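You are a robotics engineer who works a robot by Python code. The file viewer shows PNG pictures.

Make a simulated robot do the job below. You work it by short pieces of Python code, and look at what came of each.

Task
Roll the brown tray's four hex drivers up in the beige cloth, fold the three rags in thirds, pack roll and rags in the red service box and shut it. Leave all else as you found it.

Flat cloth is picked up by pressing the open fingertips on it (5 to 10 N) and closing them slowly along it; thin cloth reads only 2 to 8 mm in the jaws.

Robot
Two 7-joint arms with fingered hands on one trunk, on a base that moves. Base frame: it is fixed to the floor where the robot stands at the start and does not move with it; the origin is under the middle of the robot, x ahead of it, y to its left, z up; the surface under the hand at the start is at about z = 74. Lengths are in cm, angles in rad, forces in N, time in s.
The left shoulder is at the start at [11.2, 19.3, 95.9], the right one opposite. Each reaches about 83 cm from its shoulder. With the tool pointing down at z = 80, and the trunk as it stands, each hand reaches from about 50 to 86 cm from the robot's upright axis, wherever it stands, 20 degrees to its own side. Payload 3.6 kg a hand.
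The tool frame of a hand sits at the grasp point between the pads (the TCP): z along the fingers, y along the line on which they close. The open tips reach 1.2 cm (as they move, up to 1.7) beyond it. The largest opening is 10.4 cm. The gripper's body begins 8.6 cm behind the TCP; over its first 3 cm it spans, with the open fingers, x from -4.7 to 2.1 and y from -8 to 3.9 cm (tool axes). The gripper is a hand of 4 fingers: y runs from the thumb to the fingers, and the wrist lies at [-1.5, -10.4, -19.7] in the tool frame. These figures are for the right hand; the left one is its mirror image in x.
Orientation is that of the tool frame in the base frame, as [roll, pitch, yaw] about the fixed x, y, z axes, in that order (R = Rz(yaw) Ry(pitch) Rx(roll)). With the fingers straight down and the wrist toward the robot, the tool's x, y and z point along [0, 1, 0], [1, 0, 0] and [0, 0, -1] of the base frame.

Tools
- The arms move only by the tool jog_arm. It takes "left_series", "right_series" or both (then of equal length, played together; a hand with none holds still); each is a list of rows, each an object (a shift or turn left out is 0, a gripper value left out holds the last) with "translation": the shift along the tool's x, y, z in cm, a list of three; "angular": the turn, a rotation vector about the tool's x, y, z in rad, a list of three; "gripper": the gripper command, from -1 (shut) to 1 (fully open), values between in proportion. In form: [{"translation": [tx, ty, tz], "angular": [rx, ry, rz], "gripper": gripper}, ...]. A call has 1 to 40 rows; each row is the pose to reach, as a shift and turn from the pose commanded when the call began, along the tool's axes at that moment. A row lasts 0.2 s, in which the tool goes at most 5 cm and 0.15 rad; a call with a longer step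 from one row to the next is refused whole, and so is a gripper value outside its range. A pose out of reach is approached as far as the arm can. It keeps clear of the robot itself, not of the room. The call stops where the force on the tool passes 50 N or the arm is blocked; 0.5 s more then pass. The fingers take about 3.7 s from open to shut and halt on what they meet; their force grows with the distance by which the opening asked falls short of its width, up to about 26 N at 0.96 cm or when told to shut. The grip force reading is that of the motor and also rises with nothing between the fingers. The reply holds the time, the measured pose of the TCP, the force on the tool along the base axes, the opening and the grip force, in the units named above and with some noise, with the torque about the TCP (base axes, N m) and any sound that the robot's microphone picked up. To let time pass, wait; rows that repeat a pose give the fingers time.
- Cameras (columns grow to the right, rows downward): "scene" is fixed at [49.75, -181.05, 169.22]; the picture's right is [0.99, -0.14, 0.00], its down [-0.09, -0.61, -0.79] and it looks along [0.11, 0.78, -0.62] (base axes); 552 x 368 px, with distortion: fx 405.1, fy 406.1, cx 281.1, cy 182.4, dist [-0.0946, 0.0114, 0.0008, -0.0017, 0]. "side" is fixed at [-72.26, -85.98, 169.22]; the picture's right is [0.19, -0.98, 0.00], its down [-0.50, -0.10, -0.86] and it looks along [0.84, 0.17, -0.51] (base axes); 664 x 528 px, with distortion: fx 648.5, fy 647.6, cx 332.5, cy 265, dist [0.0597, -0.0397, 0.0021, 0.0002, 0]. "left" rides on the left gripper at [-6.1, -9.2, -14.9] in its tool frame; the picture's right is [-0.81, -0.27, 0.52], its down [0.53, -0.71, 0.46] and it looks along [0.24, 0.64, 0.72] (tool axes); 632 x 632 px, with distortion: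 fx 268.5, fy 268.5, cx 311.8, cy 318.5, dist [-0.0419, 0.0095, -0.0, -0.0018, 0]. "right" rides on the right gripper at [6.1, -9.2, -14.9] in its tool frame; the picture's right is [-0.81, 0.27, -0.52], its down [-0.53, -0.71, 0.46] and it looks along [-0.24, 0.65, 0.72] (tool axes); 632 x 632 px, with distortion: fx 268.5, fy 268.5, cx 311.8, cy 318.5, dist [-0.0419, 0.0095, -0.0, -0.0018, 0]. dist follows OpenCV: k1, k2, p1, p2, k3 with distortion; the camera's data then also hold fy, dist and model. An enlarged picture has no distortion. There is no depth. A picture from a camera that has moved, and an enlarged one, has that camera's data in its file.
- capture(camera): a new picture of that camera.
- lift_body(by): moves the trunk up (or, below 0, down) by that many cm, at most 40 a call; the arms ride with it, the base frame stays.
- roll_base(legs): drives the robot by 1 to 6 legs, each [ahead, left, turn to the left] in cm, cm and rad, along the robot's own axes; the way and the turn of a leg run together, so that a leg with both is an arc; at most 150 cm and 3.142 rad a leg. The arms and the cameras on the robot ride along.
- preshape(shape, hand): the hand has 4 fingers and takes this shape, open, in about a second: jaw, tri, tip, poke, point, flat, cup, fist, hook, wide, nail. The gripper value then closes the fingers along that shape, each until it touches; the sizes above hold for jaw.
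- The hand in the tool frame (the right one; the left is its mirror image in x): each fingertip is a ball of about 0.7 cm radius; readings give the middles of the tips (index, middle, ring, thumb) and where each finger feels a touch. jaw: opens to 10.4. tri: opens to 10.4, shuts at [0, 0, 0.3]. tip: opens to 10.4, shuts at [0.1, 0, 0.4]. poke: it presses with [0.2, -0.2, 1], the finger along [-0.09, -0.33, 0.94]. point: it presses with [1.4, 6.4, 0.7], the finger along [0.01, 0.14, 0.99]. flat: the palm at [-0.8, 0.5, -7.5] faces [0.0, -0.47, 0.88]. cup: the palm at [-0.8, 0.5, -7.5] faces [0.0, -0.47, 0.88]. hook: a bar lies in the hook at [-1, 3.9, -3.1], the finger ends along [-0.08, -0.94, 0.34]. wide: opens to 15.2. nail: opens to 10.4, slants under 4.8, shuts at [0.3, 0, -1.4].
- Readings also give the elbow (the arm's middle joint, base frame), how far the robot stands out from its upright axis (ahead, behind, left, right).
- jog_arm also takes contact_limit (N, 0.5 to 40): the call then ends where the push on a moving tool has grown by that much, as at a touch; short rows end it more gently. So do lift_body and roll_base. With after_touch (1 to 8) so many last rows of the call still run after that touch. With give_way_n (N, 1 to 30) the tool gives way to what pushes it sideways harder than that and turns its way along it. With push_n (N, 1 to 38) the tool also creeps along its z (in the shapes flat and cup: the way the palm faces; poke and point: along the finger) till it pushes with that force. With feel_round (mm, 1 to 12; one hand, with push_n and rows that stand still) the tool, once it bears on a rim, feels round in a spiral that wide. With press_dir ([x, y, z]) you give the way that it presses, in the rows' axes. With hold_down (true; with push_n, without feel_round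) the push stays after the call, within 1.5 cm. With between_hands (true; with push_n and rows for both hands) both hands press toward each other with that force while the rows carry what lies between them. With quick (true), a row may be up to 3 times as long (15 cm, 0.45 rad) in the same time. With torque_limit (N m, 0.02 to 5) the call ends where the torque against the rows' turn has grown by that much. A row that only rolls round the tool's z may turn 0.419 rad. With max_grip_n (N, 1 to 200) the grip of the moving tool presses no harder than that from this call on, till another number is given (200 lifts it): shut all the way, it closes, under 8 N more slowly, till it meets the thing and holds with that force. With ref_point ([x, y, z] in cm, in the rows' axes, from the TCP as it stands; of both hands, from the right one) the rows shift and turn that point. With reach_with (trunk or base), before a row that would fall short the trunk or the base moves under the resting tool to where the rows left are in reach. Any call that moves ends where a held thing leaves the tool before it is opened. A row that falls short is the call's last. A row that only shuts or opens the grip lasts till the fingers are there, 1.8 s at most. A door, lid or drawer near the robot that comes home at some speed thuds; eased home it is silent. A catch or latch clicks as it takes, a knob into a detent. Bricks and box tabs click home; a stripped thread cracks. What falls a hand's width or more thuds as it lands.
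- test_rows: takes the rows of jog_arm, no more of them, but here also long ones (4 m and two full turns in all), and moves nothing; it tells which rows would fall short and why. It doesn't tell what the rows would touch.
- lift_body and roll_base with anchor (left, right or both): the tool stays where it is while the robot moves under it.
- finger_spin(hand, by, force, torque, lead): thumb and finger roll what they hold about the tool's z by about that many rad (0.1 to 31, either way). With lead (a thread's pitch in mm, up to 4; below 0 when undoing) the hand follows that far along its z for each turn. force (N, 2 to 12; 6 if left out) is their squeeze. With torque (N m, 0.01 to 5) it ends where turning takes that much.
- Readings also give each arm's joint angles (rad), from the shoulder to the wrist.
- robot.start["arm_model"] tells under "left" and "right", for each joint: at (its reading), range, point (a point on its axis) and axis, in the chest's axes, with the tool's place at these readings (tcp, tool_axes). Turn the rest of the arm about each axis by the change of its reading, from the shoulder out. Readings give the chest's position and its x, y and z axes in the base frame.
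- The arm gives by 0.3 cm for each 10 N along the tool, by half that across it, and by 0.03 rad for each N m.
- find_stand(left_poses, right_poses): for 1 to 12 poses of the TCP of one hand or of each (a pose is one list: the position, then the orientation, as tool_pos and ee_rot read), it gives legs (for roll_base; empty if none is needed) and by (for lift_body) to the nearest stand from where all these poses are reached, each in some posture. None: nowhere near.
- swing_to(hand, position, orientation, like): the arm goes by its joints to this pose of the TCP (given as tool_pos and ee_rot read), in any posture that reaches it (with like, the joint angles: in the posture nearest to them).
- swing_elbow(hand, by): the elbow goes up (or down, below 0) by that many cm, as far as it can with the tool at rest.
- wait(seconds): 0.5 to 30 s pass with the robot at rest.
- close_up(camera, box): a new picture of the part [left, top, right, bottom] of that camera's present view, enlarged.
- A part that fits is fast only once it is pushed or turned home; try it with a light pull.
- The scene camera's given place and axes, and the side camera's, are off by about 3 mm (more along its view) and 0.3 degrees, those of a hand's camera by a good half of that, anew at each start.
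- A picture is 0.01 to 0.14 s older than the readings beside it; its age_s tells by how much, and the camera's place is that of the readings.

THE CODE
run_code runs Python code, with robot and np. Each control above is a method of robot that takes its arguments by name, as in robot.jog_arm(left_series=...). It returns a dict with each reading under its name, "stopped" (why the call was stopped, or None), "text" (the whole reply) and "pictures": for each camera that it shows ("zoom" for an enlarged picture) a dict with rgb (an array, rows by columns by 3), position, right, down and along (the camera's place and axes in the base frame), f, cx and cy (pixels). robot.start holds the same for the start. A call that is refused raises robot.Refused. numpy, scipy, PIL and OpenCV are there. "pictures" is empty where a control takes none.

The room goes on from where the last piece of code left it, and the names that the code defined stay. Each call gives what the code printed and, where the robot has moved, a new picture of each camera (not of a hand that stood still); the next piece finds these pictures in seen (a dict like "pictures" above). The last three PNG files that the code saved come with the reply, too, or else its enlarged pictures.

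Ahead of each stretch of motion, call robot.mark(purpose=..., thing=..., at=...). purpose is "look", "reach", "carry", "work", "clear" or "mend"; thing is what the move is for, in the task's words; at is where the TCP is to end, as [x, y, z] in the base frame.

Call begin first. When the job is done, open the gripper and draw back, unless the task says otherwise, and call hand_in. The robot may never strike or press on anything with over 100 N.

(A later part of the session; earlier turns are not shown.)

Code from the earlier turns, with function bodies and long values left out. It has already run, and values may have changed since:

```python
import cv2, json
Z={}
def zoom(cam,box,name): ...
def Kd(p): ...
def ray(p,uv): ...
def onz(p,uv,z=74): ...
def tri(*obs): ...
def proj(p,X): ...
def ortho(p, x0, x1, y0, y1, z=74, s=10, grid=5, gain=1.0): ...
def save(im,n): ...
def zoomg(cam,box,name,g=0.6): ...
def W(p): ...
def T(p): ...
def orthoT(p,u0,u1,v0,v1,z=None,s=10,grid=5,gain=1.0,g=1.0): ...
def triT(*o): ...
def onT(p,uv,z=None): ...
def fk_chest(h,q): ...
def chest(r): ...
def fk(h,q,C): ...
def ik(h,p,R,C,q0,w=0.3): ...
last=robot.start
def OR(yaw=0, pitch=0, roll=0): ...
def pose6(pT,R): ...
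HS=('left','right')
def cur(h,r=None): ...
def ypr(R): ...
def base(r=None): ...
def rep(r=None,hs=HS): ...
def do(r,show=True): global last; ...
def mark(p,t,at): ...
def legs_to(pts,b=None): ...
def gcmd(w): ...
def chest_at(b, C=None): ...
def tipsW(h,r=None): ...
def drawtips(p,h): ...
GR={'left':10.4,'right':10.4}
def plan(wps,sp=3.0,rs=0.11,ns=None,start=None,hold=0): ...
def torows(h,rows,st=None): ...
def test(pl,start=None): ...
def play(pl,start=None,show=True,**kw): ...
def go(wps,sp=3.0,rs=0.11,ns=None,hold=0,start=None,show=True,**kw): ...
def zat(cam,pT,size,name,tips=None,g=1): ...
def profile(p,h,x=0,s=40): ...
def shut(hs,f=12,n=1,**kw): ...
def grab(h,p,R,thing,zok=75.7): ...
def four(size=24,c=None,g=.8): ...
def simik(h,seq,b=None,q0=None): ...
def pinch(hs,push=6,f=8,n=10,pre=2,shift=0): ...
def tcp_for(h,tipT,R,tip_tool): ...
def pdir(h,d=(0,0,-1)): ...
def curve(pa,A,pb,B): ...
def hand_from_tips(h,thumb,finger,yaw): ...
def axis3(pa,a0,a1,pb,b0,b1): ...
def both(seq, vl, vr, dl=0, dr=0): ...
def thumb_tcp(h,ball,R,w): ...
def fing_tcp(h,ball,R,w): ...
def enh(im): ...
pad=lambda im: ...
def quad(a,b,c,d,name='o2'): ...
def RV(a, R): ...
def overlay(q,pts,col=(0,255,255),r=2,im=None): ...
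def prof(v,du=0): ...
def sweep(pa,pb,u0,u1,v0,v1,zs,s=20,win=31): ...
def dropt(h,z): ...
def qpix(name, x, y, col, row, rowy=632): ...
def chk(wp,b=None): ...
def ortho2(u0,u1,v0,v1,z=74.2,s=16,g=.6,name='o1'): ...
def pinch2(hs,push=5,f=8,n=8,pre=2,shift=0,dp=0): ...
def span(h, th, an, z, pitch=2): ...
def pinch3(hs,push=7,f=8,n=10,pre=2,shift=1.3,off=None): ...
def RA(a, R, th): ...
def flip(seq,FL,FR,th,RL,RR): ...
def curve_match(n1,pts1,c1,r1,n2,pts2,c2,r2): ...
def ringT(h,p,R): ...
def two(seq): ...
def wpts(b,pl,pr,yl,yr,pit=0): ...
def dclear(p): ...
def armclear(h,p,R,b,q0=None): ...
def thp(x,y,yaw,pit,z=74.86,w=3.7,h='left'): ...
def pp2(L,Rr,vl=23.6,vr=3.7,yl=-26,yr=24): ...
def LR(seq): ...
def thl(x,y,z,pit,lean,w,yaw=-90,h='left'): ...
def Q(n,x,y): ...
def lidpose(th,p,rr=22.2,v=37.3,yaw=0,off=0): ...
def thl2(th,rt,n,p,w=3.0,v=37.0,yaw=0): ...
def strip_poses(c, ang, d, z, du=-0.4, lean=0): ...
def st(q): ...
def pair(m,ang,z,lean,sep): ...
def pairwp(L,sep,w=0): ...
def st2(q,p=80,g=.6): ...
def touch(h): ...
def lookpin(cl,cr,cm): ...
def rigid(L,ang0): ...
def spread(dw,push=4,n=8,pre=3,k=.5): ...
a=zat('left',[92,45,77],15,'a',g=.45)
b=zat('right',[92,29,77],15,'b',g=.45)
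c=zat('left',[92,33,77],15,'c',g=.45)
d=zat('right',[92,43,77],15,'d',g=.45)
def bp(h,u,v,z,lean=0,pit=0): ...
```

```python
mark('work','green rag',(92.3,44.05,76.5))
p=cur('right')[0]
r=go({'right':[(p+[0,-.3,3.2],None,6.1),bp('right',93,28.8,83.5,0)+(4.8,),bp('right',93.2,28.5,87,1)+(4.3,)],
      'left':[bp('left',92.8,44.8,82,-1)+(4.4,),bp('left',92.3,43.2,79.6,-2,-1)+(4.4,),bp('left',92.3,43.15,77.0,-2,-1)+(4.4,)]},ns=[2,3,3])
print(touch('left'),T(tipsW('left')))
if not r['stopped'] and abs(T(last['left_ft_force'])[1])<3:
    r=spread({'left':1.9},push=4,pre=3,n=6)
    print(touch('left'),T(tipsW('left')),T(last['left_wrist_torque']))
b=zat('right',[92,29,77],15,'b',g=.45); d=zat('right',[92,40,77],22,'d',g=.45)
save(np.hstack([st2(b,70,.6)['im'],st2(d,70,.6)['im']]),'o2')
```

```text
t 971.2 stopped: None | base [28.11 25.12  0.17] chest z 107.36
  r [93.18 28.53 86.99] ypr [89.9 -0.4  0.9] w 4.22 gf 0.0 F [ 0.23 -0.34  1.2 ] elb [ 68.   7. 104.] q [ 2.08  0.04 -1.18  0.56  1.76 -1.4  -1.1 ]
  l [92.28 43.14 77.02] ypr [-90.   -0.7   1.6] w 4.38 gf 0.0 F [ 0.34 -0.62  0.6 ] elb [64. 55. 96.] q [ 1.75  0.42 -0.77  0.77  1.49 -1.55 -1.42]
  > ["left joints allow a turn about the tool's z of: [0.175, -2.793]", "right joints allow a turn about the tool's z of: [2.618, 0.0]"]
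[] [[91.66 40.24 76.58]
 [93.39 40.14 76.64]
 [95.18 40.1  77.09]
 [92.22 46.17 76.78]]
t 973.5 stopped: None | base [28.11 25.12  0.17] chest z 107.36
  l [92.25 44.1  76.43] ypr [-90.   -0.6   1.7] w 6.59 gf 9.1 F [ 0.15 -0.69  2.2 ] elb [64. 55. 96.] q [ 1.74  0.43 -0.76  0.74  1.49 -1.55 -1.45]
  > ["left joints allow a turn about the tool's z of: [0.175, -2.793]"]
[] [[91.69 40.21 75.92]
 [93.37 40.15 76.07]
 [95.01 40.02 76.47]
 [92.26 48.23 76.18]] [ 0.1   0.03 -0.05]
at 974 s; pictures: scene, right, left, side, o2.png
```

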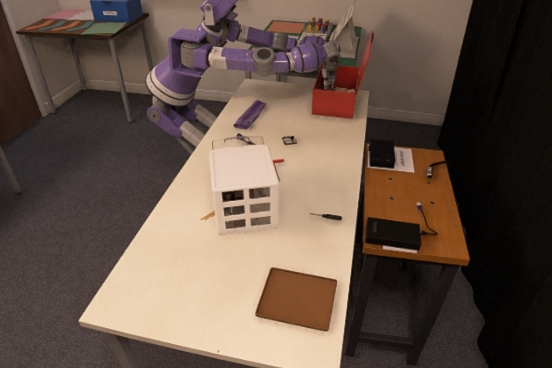

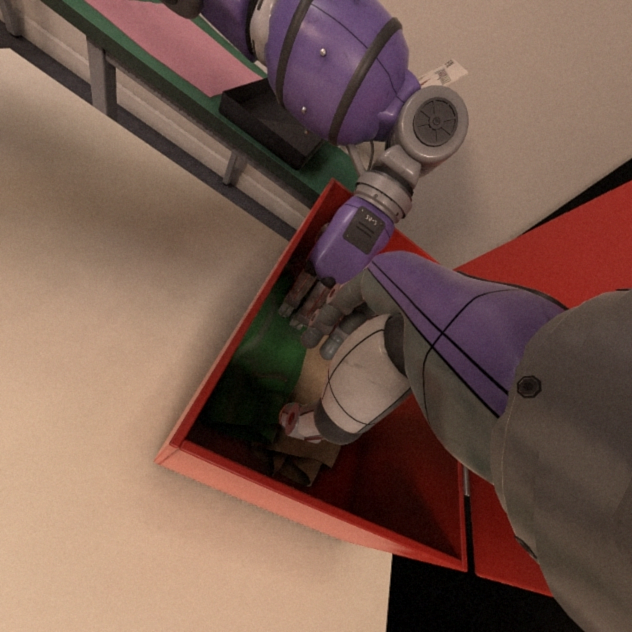

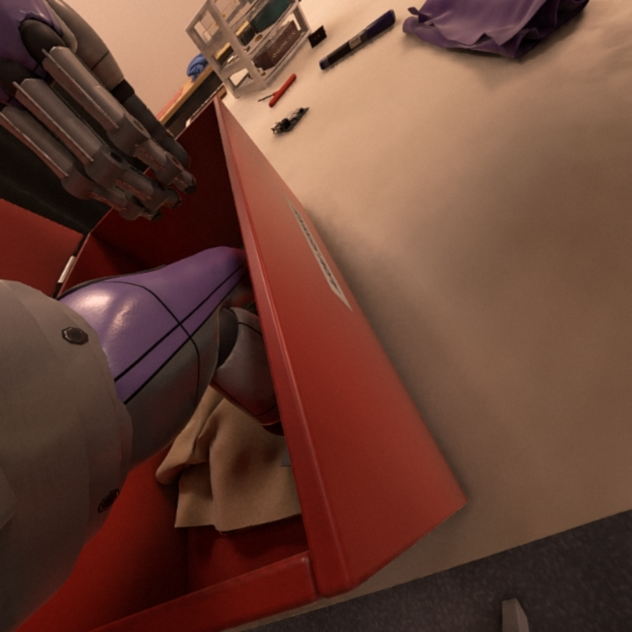

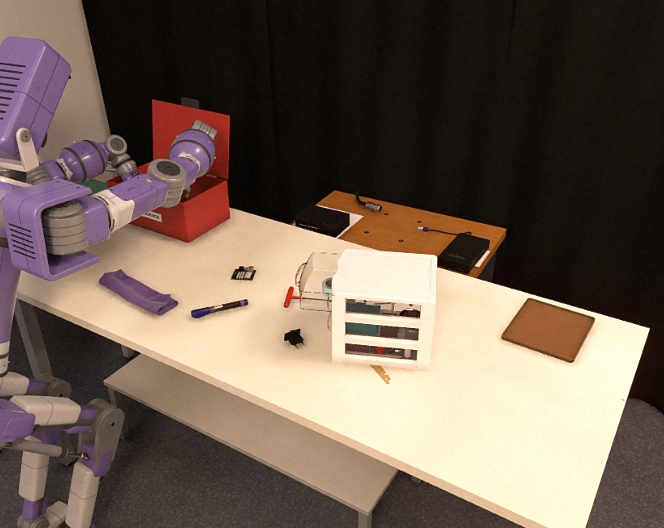

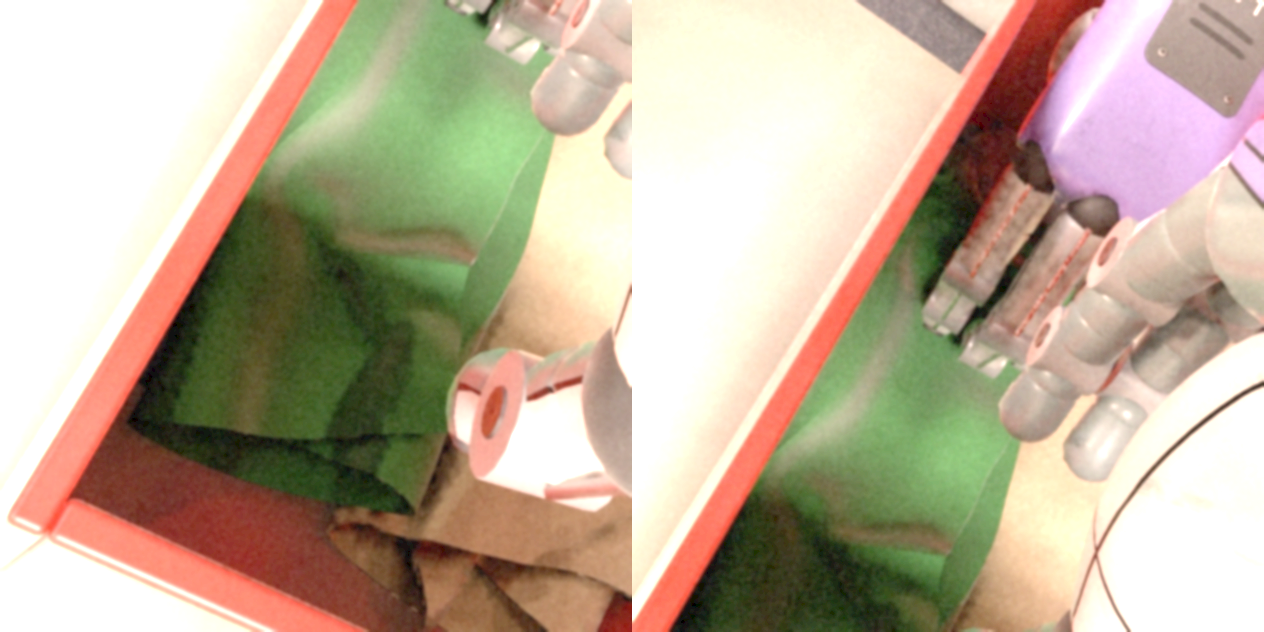

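```python
mark('clear','green rag',(91.5,43.5,92))
p=cur('left')[0];GR['left']=6.7
r=go({'left':[(p+[0,0,3],None,7.0),bp('left',91.5,43.5,92,0)+(4.3,)],'right':[bp('right',93.1,28.4,88,1)+(4.3,),bp('right',92.5,28,92,2)+(4.3,)]},ns=[2,5])
a=zat('right',[92,46,77],12,'a',g=.5);b=zat('right',[92,37,77],26,'b',g=.45)
save(np.hstack([st2(a,70,.6)['im'],b['im']]),'o2')
save(orthoT(robot.capture(camera='right')['pictures']['right'],86,108,21,54,76.8,26,2,g=.45),'o1')
```

```text
t 976.2 stopped: None | base [28.11 25.13  0.17] chest z 107.36
  l [91.54 43.46 91.97] ypr [-89.9  -0.1  -0. ] w 4.58 gf 0.2 F [ 0.24 -0.66  1.1 ] elb [ 66.  56. 102.] q [ 1.97  0.44 -0.7   0.84  1.51 -1.8  -1.21]
  r [92.5  28.04 92.  ] ypr [90.   0.3  2.1] w 4.34 gf 0.1 F [-0.08 -0.35  1.3 ] elb [ 68.   7. 107.] q [ 2.15  0.06 -1.14  0.59  1.77 -1.48 -1.03]
  > ["left joints allow a turn about the tool's z of: [0.175, -3.665]", "right joints allow a turn about the tool's z of: [2.618, 0.0]"]
at 976 s; pictures: scene, right, left, side, o2.png, o1.png
```

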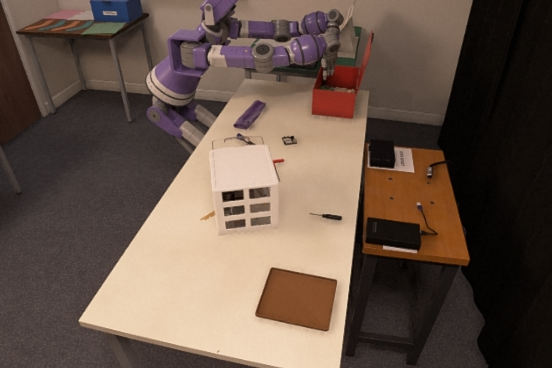

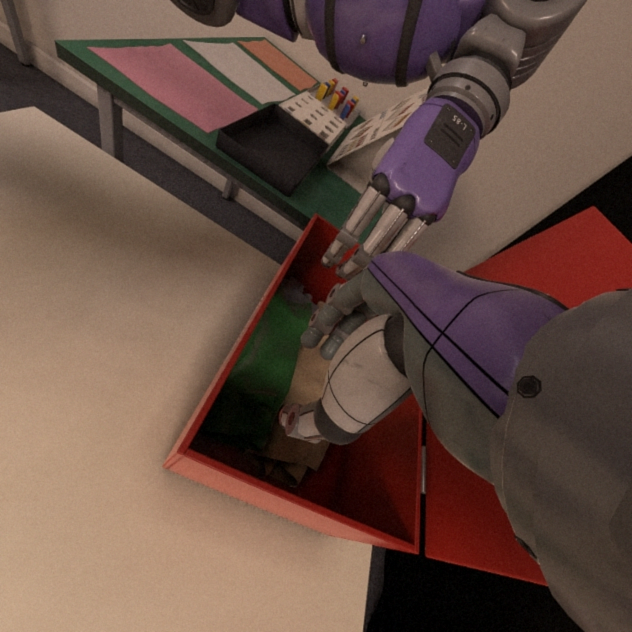

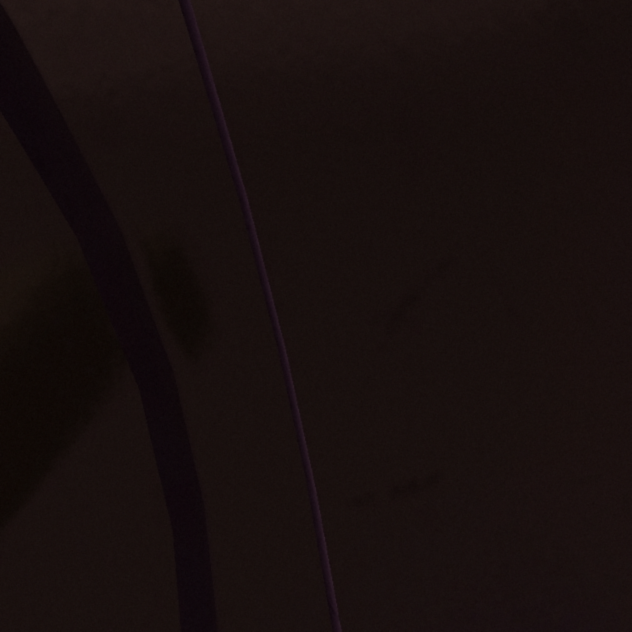

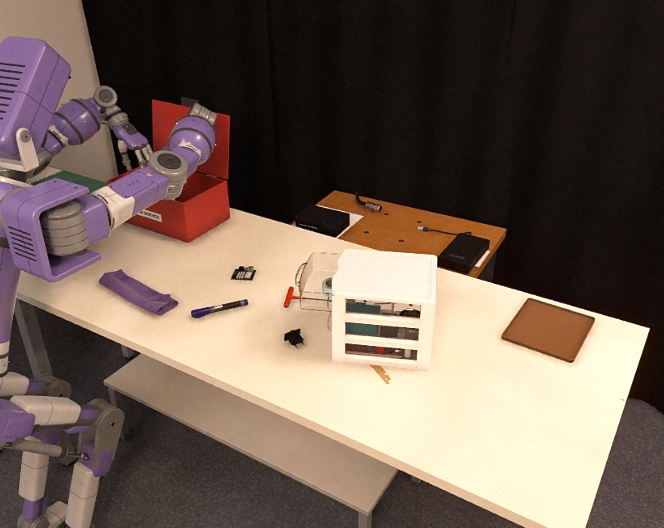

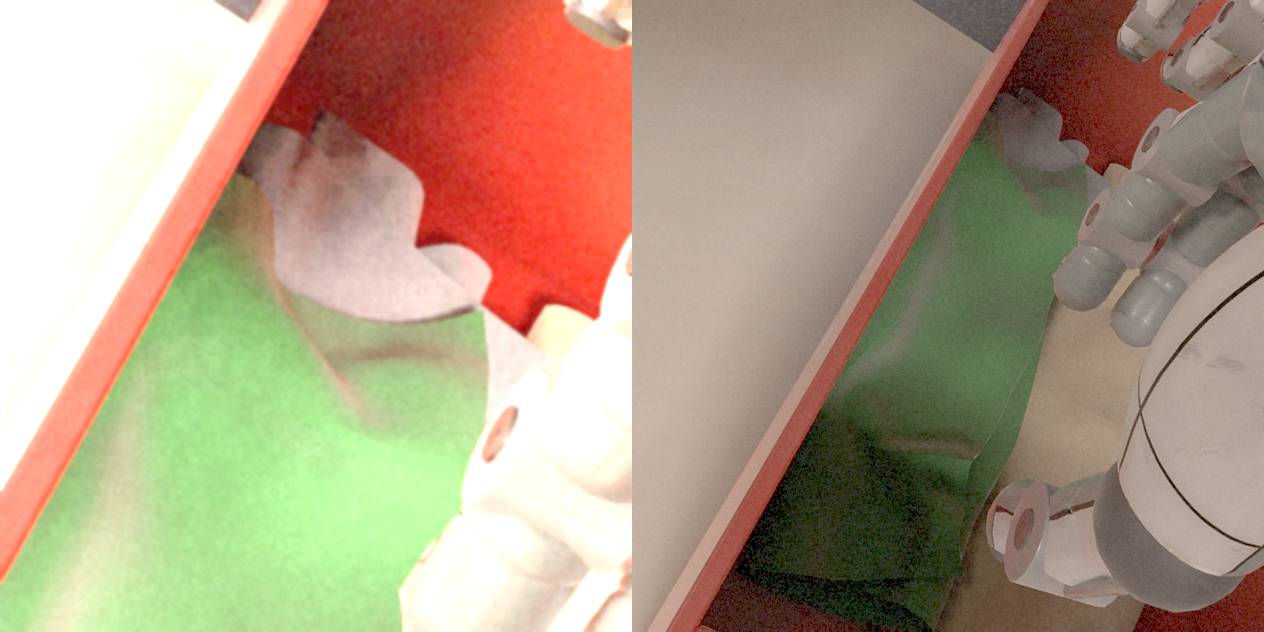

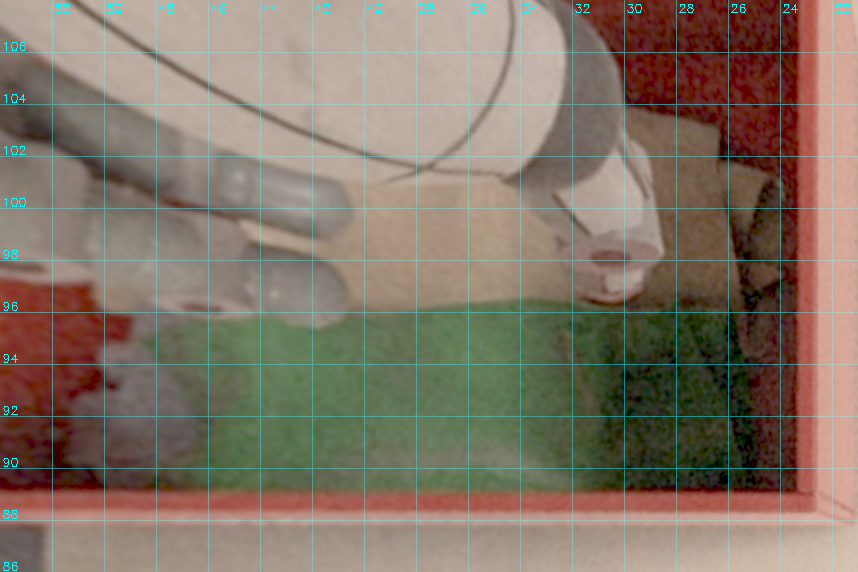

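```python
def avg(cam,pT,size,name,n=4,p=80,g=.7):
    ims=[zat(cam,pT,size,name)['rgb'].astype(float) for i in range(n)];q=Z[name];im=np.mean(ims,0);hi=np.percentile(im,p)
    q['im']=(255*np.clip(im/hi,0,1)**g).astype(np.uint8);return q
a=avg('right',[92,47.5,76.5],8,'a',p=97);b=avg('scene',[92,48,77],10,'b',p=97)
save(np.hstack([a['im'],cv2.resize(b['im'],(948,632))]),'o2')
print(a['rgb'].shape,b['rgb'].shape)
```

```text
(632, 632, 3) (372, 552, 3)
at 976 s; pictures: o2.png
```

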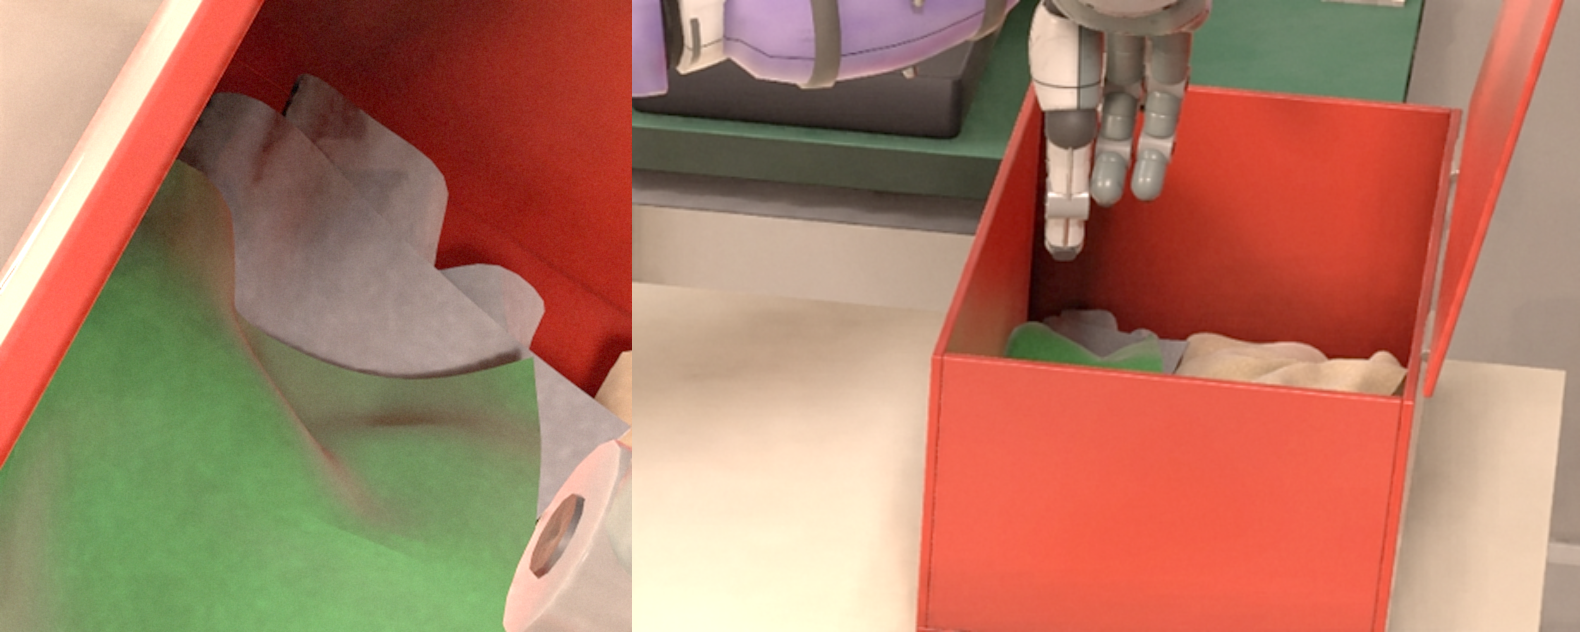

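```python
cp=(59.6,14.0);angp=82.8
P=strip_poses(cp,angp,7.6,80.5,du=-.1,lean=5)
M=pair((78,28),88,91,3,15.4)
wp={h:[M[h]+(4.3,),P[h]+(4.3,)] for h in HS}
chk(wp);print(armclear('right',*P['right'],base()))
pl_=plan(wp,sp=3.5)
t=robot.test_rows(**{h+'_series':torows(h,rows,None) for h,rows in pl_.items()});print(t['text'].split('\n')[0])
if 'every row is in reach' in t['text']:
    mark('reach','purple rag',P['left'][0])
    r=play(pl_)
    lookpin([60.5,21,75.5],[58.5,6.5,75.5],[59.6,13,76])
    ortho2(49,71,-2,29,75.6,20,.6)
else: print(t['text'])
```

```text
l [78.27 35.7  91.  ] [-92.  -0.  -3.] q [ 1.67  0.61 -0.66  1.68  1.66 -1.73 -0.65] err 0.0 0.00 elb [61. 61. 95.] wr [ 81.  46. 111.]
  l [60.45 21.55 80.5 ] [-97.  -0.  -5.] q [ 1.33  0.45 -0.91  2.24  1.29 -1.54 -0.22] err 0.0 0.00 elb [58. 56. 86.] wr [ 65.  32. 100.]
  r [77.73 20.3  91.  ] [88. -0.  3.] q [ 1.94  0.67 -1.11  1.74  1.79 -1.36 -0.49] err 0.0 0.00 elb [ 63. -12. 101.] wr [ 80.  10. 111.]
  r [58.55  6.47 80.5 ] [83. -0.  5.] q [ 1.68  1.52 -1.33  2.44  1.82 -0.92 -0.67] err 0.0 0.00 elb [ 41. -25. 105.] wr [ 60.  -4. 100.]
(np.float64(22.4), np.float64(0.0), array([ 1.8 ,  1.53, -1.45,  2.44,  1.82, -0.92, -0.67]), array([ 41., -25., 105.]), array([ 37.,   6., 106.]))
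every row is in reach
t 979.7 stopped: None | base [28.11 25.12  0.17] chest z 107.3
  l [60.4  21.54 80.46] ypr [-97.3   0.   -4.9] w 4.24 gf 0.0 F [ 0.36 -0.4   0.5 ] elb [58. 56. 86.] q [ 1.36  0.46 -0.94  2.25  1.3  -1.51 -0.21]
  r [58.58  6.33 80.48] ypr [83.  -0.1  4.8] w 4.34 gf 0.0 F [ 0.17 -0.47  1.2 ] elb [ 41. -25. 105.] q [ 1.57  1.53 -1.22  2.44  1.82 -0.93 -0.67]
  > ["left joints allow a turn about the tool's z of: [3.316, -0.873]", "right joints allow a turn about the tool's z of: [0.175, -3.316]"]
at 980 s; pictures: scene, right, left, side, o2.png, o1.png
```

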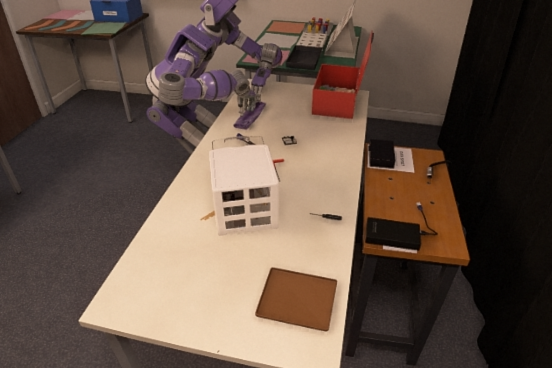

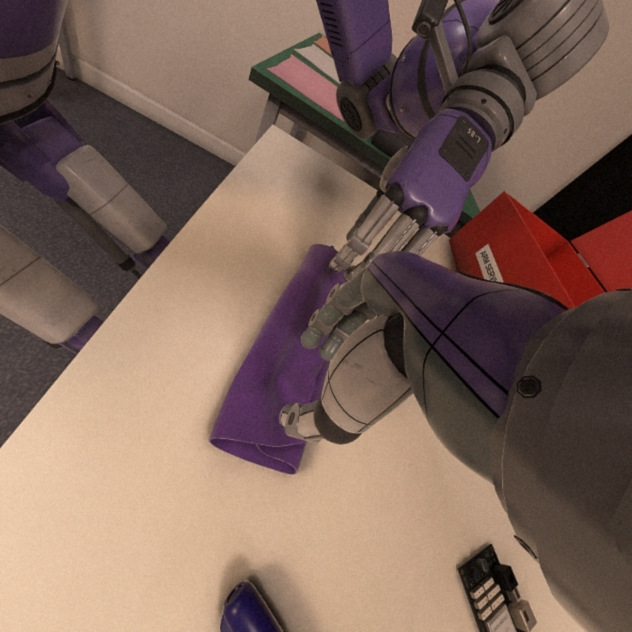

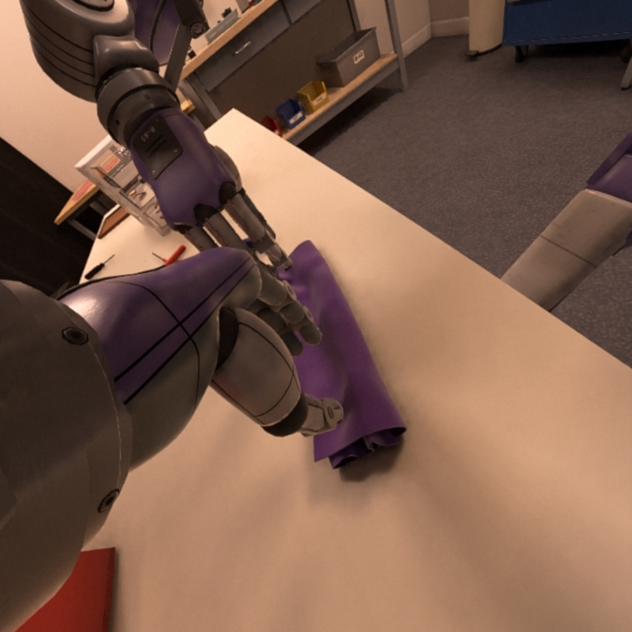

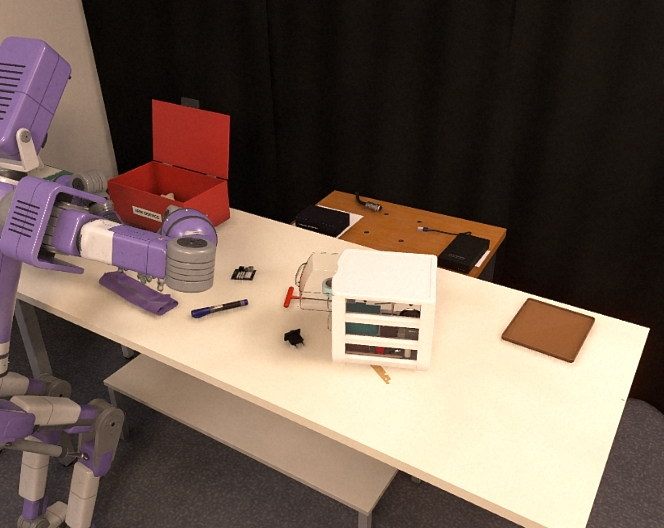

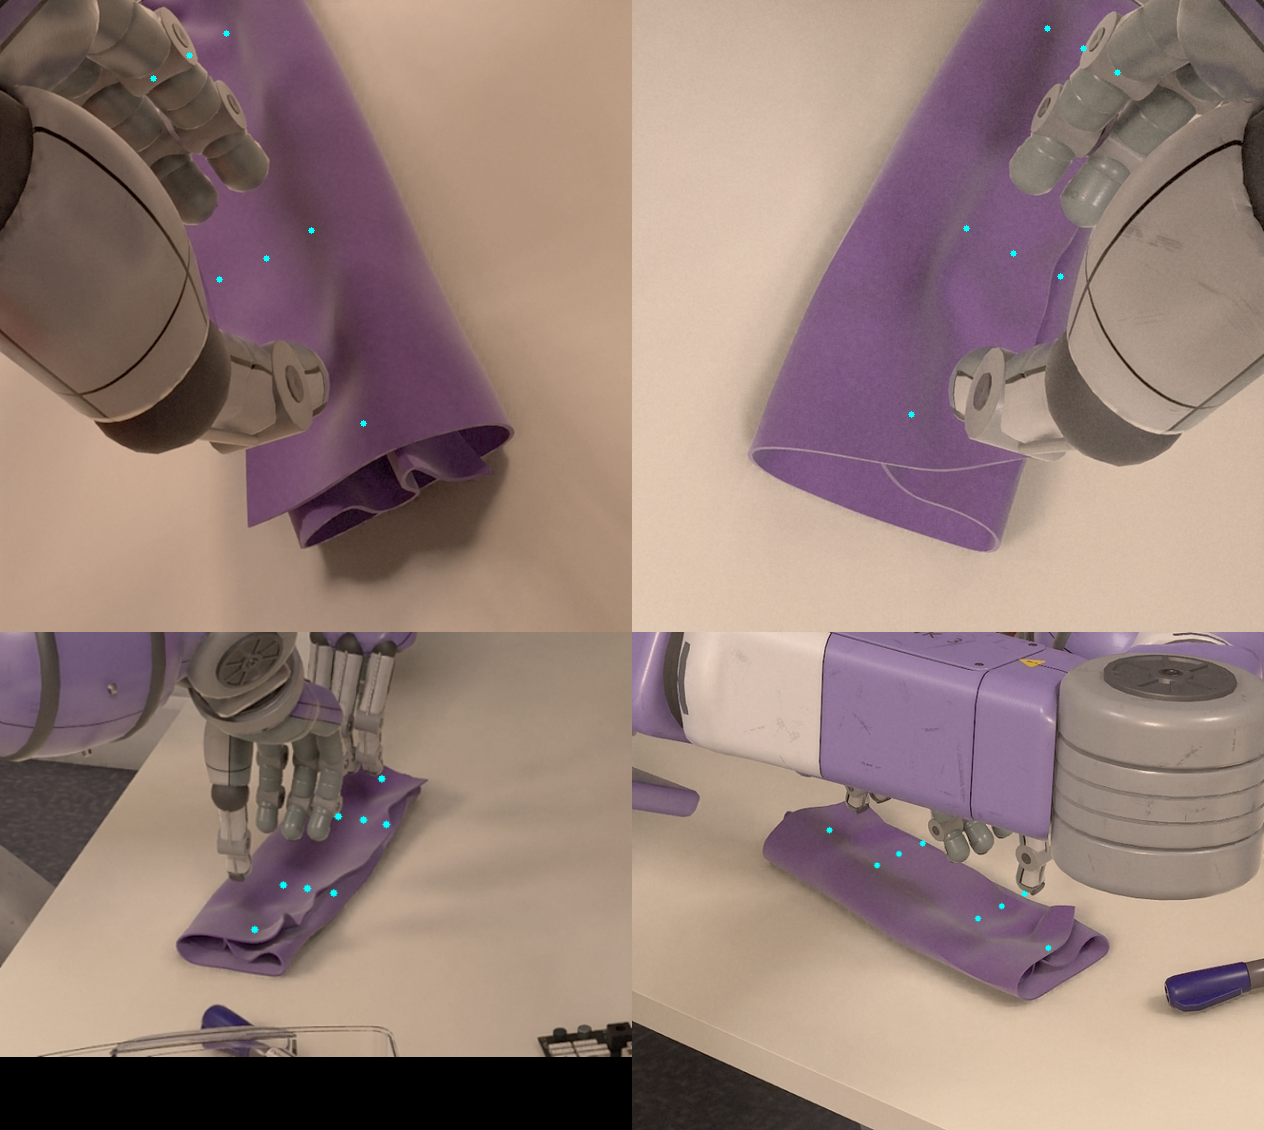

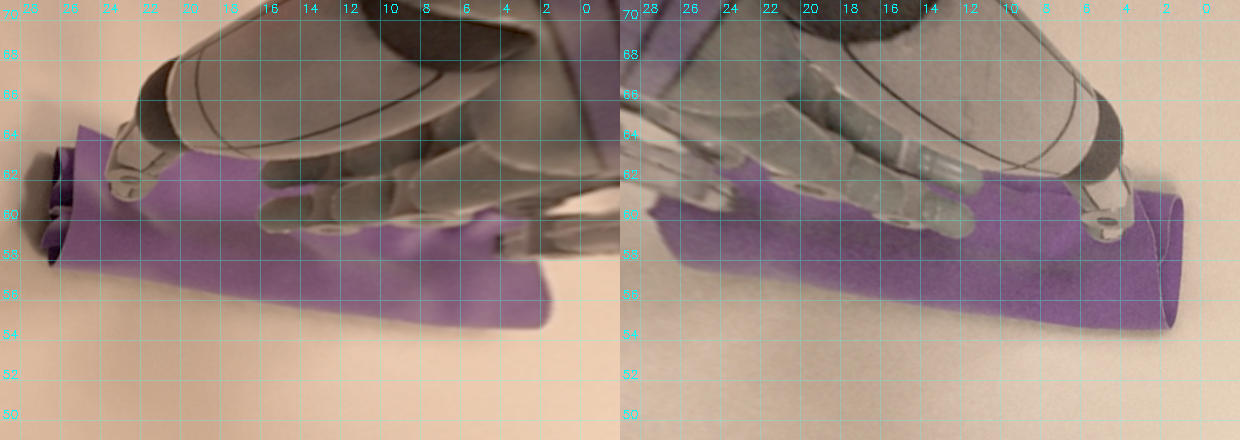

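```python
PL=strip_poses(cp,angp,7.35,75.9,du=-.2,lean=4)['left'];PR=strip_poses(cp,angp,7.7,75.9,du=0,lean=4.5)['right']
mark('reach','purple rag',PL[0])
r=go({'left':[PL+(4.3,)],'right':[PR+(4.3,)]},sp=1.6)
if not r['stopped']:
    r=pinch3(HS,push=7,n=10,shift=1.85)
    if not r['stopped']:
        mark('carry','purple rag',cur('left')[0]+[0,0,5])
        r=go({h:[(cur(h)[0]+[0,0,.6],None,0),(cur(h)[0]+[0.3,0,5],None,0)] for h in HS},ns=[2,4],max_grip_n=12)
    a=zat('left',[60.5,20,78],20,'a',g=.6); b=zat('right',[58.5,8,78],20,'b',g=.6);c=zat('scene',[59.5,12,78],20,'c',g=.7);d=zat('side',[59.5,12,78],28,'d',g=.7)
    quad(a,b,c,d)
```

```text
t 981.1 stopped: None | base [28.11 25.12  0.17] chest z 107.3
  l [60.32 21.36 75.86] ypr [-97.3   0.1  -3.9] w 4.24 gf 0.0 F [-0.09 -0.03  0.5 ] elb [56. 57. 84.] q [ 1.26  0.49 -0.99  2.21  1.2  -1.43 -0.3 ]
  r [58.65  6.35 75.85] ypr [82.5  0.   4.4] w 4.34 gf 0.1 F [ 0.17 -0.47  1.5 ] elb [ 42. -25. 103.] q [ 1.46  1.49 -1.28  2.39  1.7  -0.83 -0.71]
  > ["left joints allow a turn about the tool's z of: [3.316, -1.396]", "right joints allow a turn about the tool's z of: [0.349, -3.491]"]
t 984.3 stopped: None | base [28.11 25.12  0.17] chest z 107.31
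  l [60.05 19.53 75.21] ypr [-97.4   0.3  -3.8] w 1.51 gf 8.2 F [-0.05  0.41  8.  ] elb [56. 55. 84.] q [ 1.26  0.44 -1.03  2.18  1.15 -1.42 -0.29]
  r [58.82  8.24 75.19] ypr [82.6  0.2  4.2] w 1.49 gf 8.0 F [ 0.26 -1.29  6.4 ] elb [ 43. -25. 102.] q [ 1.45  1.42 -1.29  2.4   1.6  -0.82 -0.61]
  > ["left joints allow a turn about the tool's z of: [3.316, -1.396]", "right joints allow a turn about the tool's z of: [0.175, -3.491]"]
t 986.2 stopped: None | base [28.11 25.12  0.17] chest z 107.3
  l [60.36 19.55 79.95] ypr [-97.3   0.1  -3.9] w 0.7 gf 12.1 F [ 0.01 -0.32  0.1 ] elb [58. 54. 86.] q [ 1.36  0.41 -0.97  2.23  1.24 -1.51 -0.2 ]
  r [59.14  8.2  80.  ] ypr [82.6  0.1  4.3] w 0.49 gf 11.4 F [-0.38 -0.14  1.  ] elb [ 43. -25. 103.] q [ 1.54  1.45 -1.19  2.45  1.73 -0.93 -0.57]
  > ["left joints allow a turn about the tool's z of: [3.316, -1.222]", "right joints allow a turn about the tool's z of: [0.175, -3.491]"]
at 987 s; pictures: scene, right, left, side, o2.png
```

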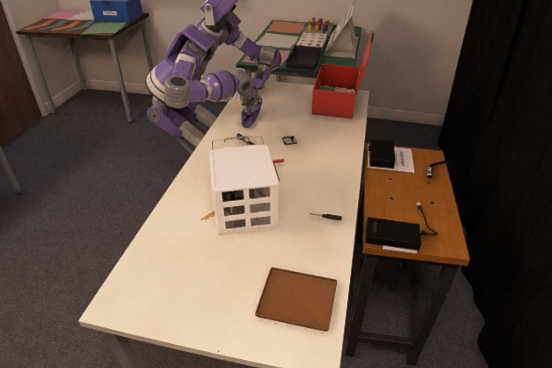

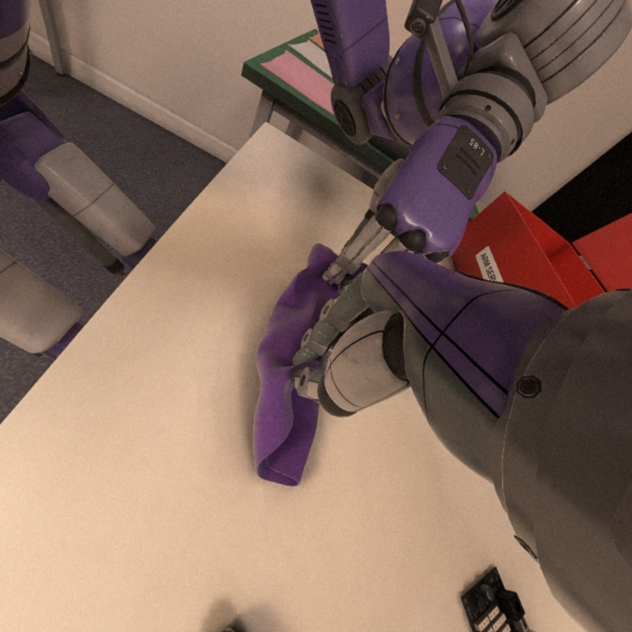

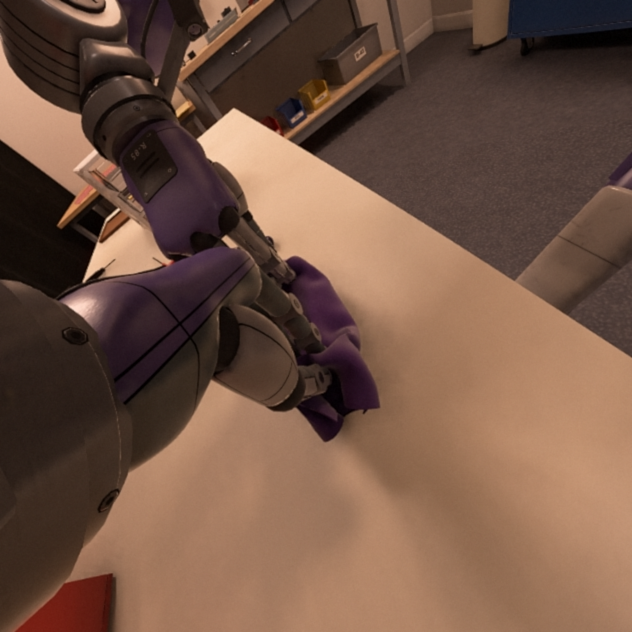

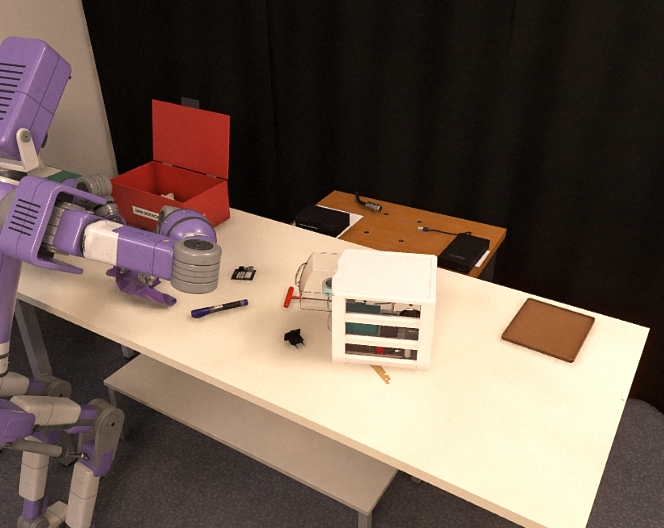

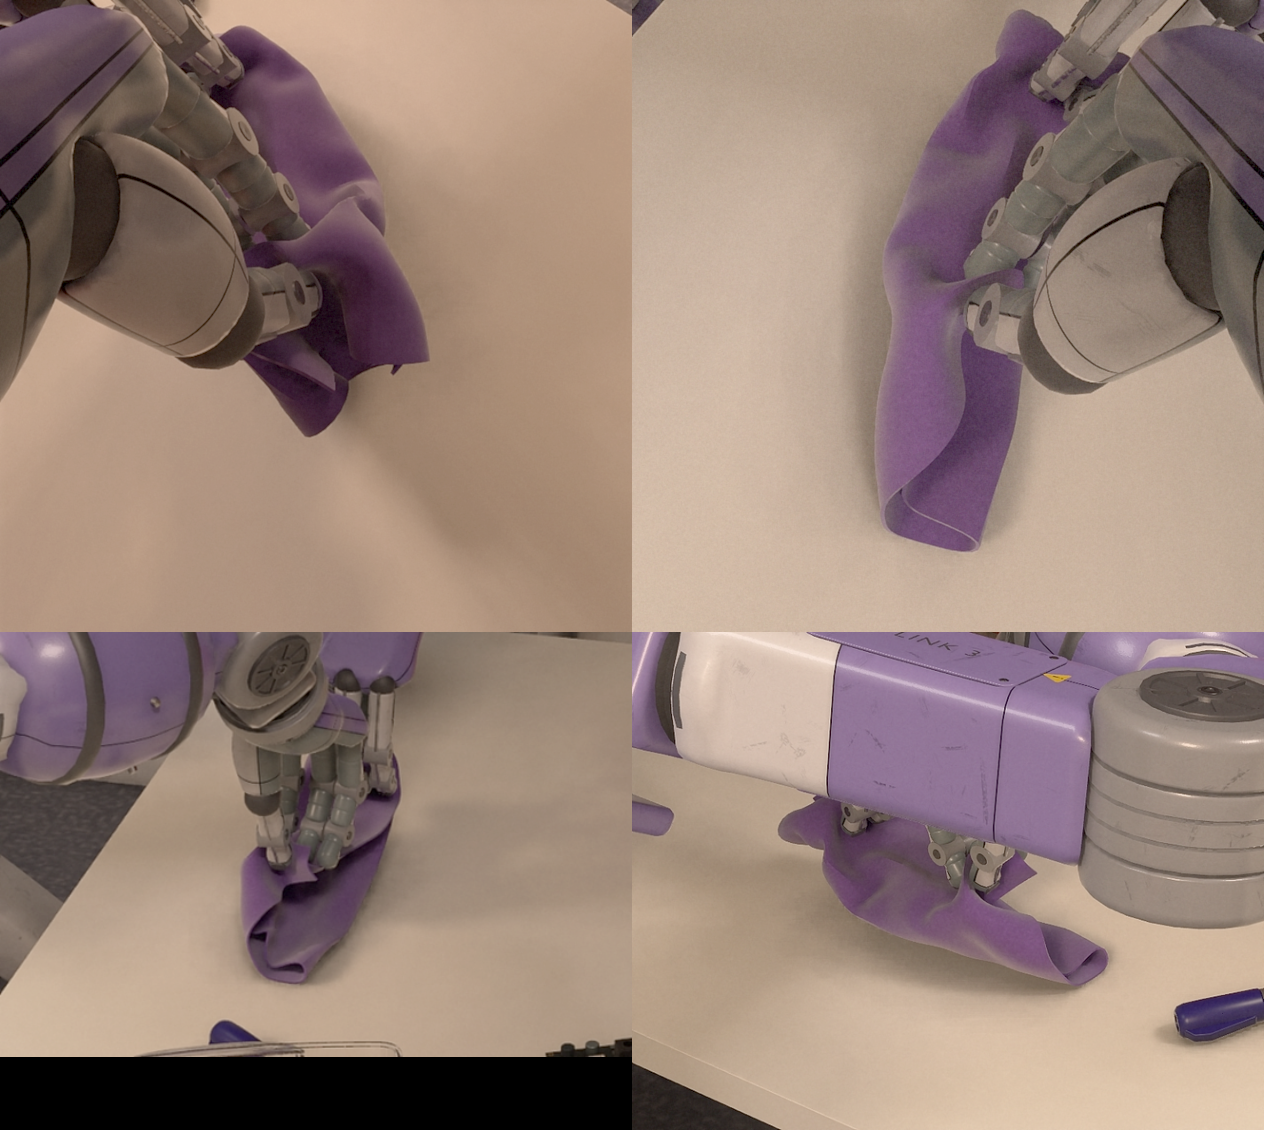

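```python
print(triT(Q('b',978,545),Q('d',1106,958),Q('c',306,970)))
print(triT(Q('b',888,528),Q('d',1075,984),Q('c',268,978)))
a=avg('scene',[59.5,8,77],9,'a2',p=99,g=.6);b=avg('right',[58.5,6,77],11,'b2',p=99,g=.55);c=avg('side',[59,8,77],14,'c2',p=99,g=.55);d=avg('left',[60,21,78],10,'d2',p=99,g=.5)
quad(b,d,a,c)
```

```text
(array([61.56,  2.22, 75.18]), array([0.49, 0.28, 0.35]))
(array([59.03,  2.21, 74.5 ]), array([0.24, 0.41, 0.44]))
at 987 s; pictures: o2.png
```

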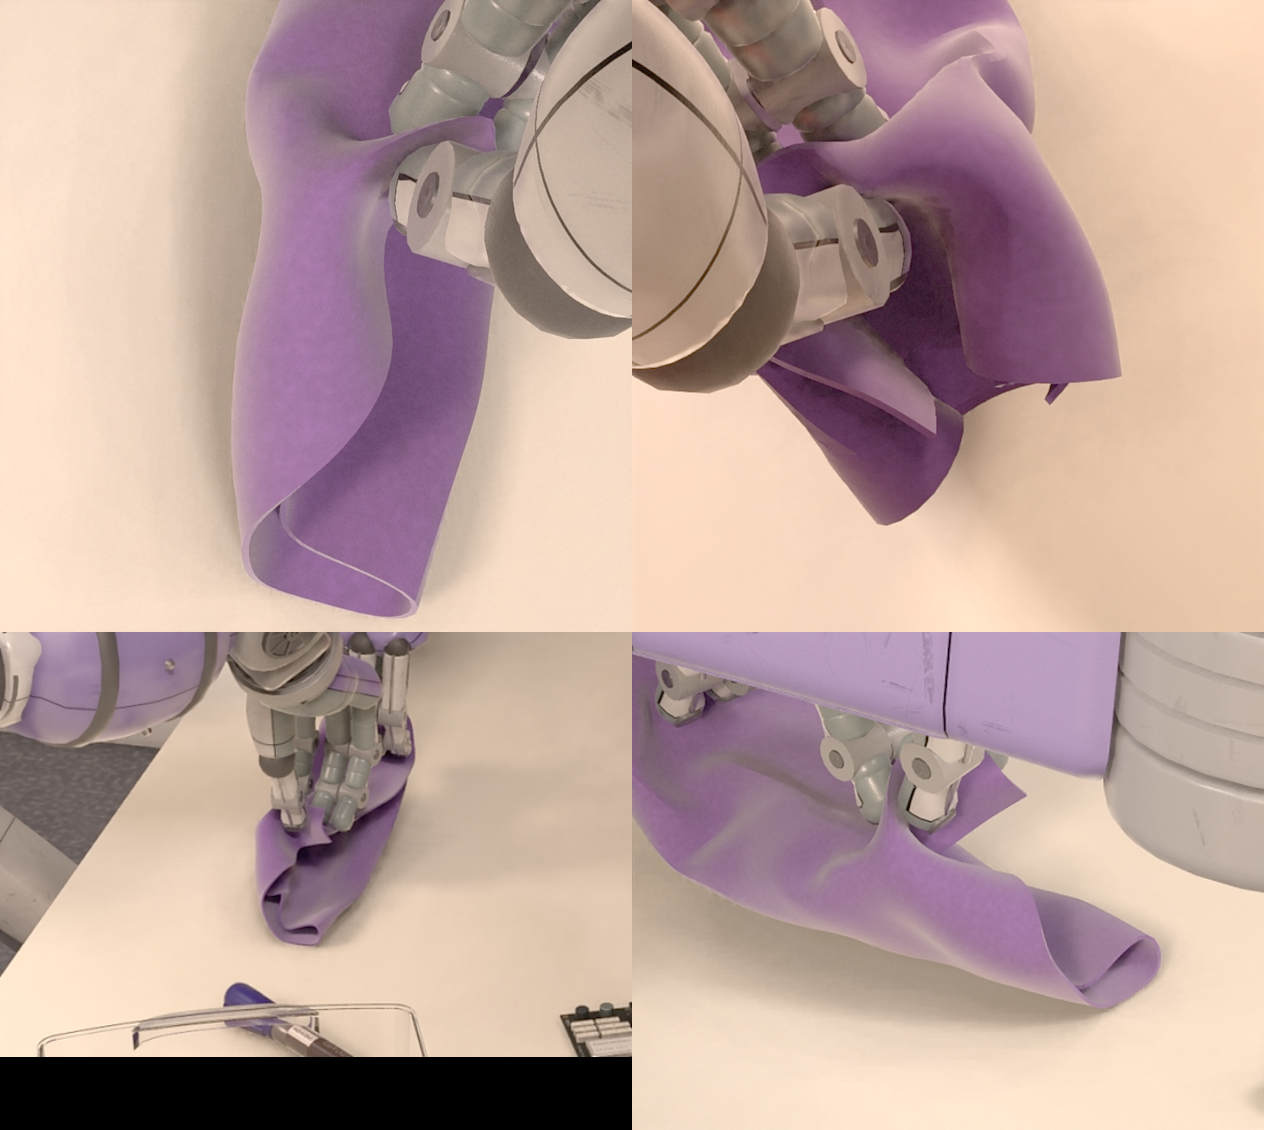

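```python
wp=rigid([((60.8,14.5,83.5),83.3,4,0)],82.7)
mark('carry','purple rag',(92,43,78))
r=go(wp,ns=[4],max_grip_n=12)
a=avg('scene',[60.5,9,80],9,'a2',n=2,p=99,g=.6);b=avg('right',[59.5,7,80],13,'b2',n=2,p=99,g=.55);c=avg('side',[60,10,80],18,'c2',n=2,p=99,g=.55);d=avg('left',[61,18,81],16,'d2',n=2,p=99,g=.5)
quad(b,d,a,c)
```

```text
t 987.8 stopped: None | base [28.11 25.12  0.17] chest z 107.3
  l [61.38 20.15 83.53] ypr [-96.8  -0.3  -4.1] w 0.48 gf 11.5 F [-0.4  -0.36  0.5 ] elb [60. 54. 88.] q [ 1.44  0.39 -0.91  2.22  1.33 -1.57 -0.14]
  r [60.26  8.84 83.46] ypr [83.5  0.1  4.4] w 0.44 gf 12.0 F [-0.11 -0.57  1.  ] elb [ 44. -25. 103.] q [ 1.62  1.41 -1.11  2.44  1.82 -1.03 -0.53]
  > ["left joints allow a turn about the tool's z of: [3.316, -2.618]", "right joints allow a turn about the tool's z of: [0.175, -3.316]"]
at 988 s; pictures: scene, right, left, side, o2.png
```

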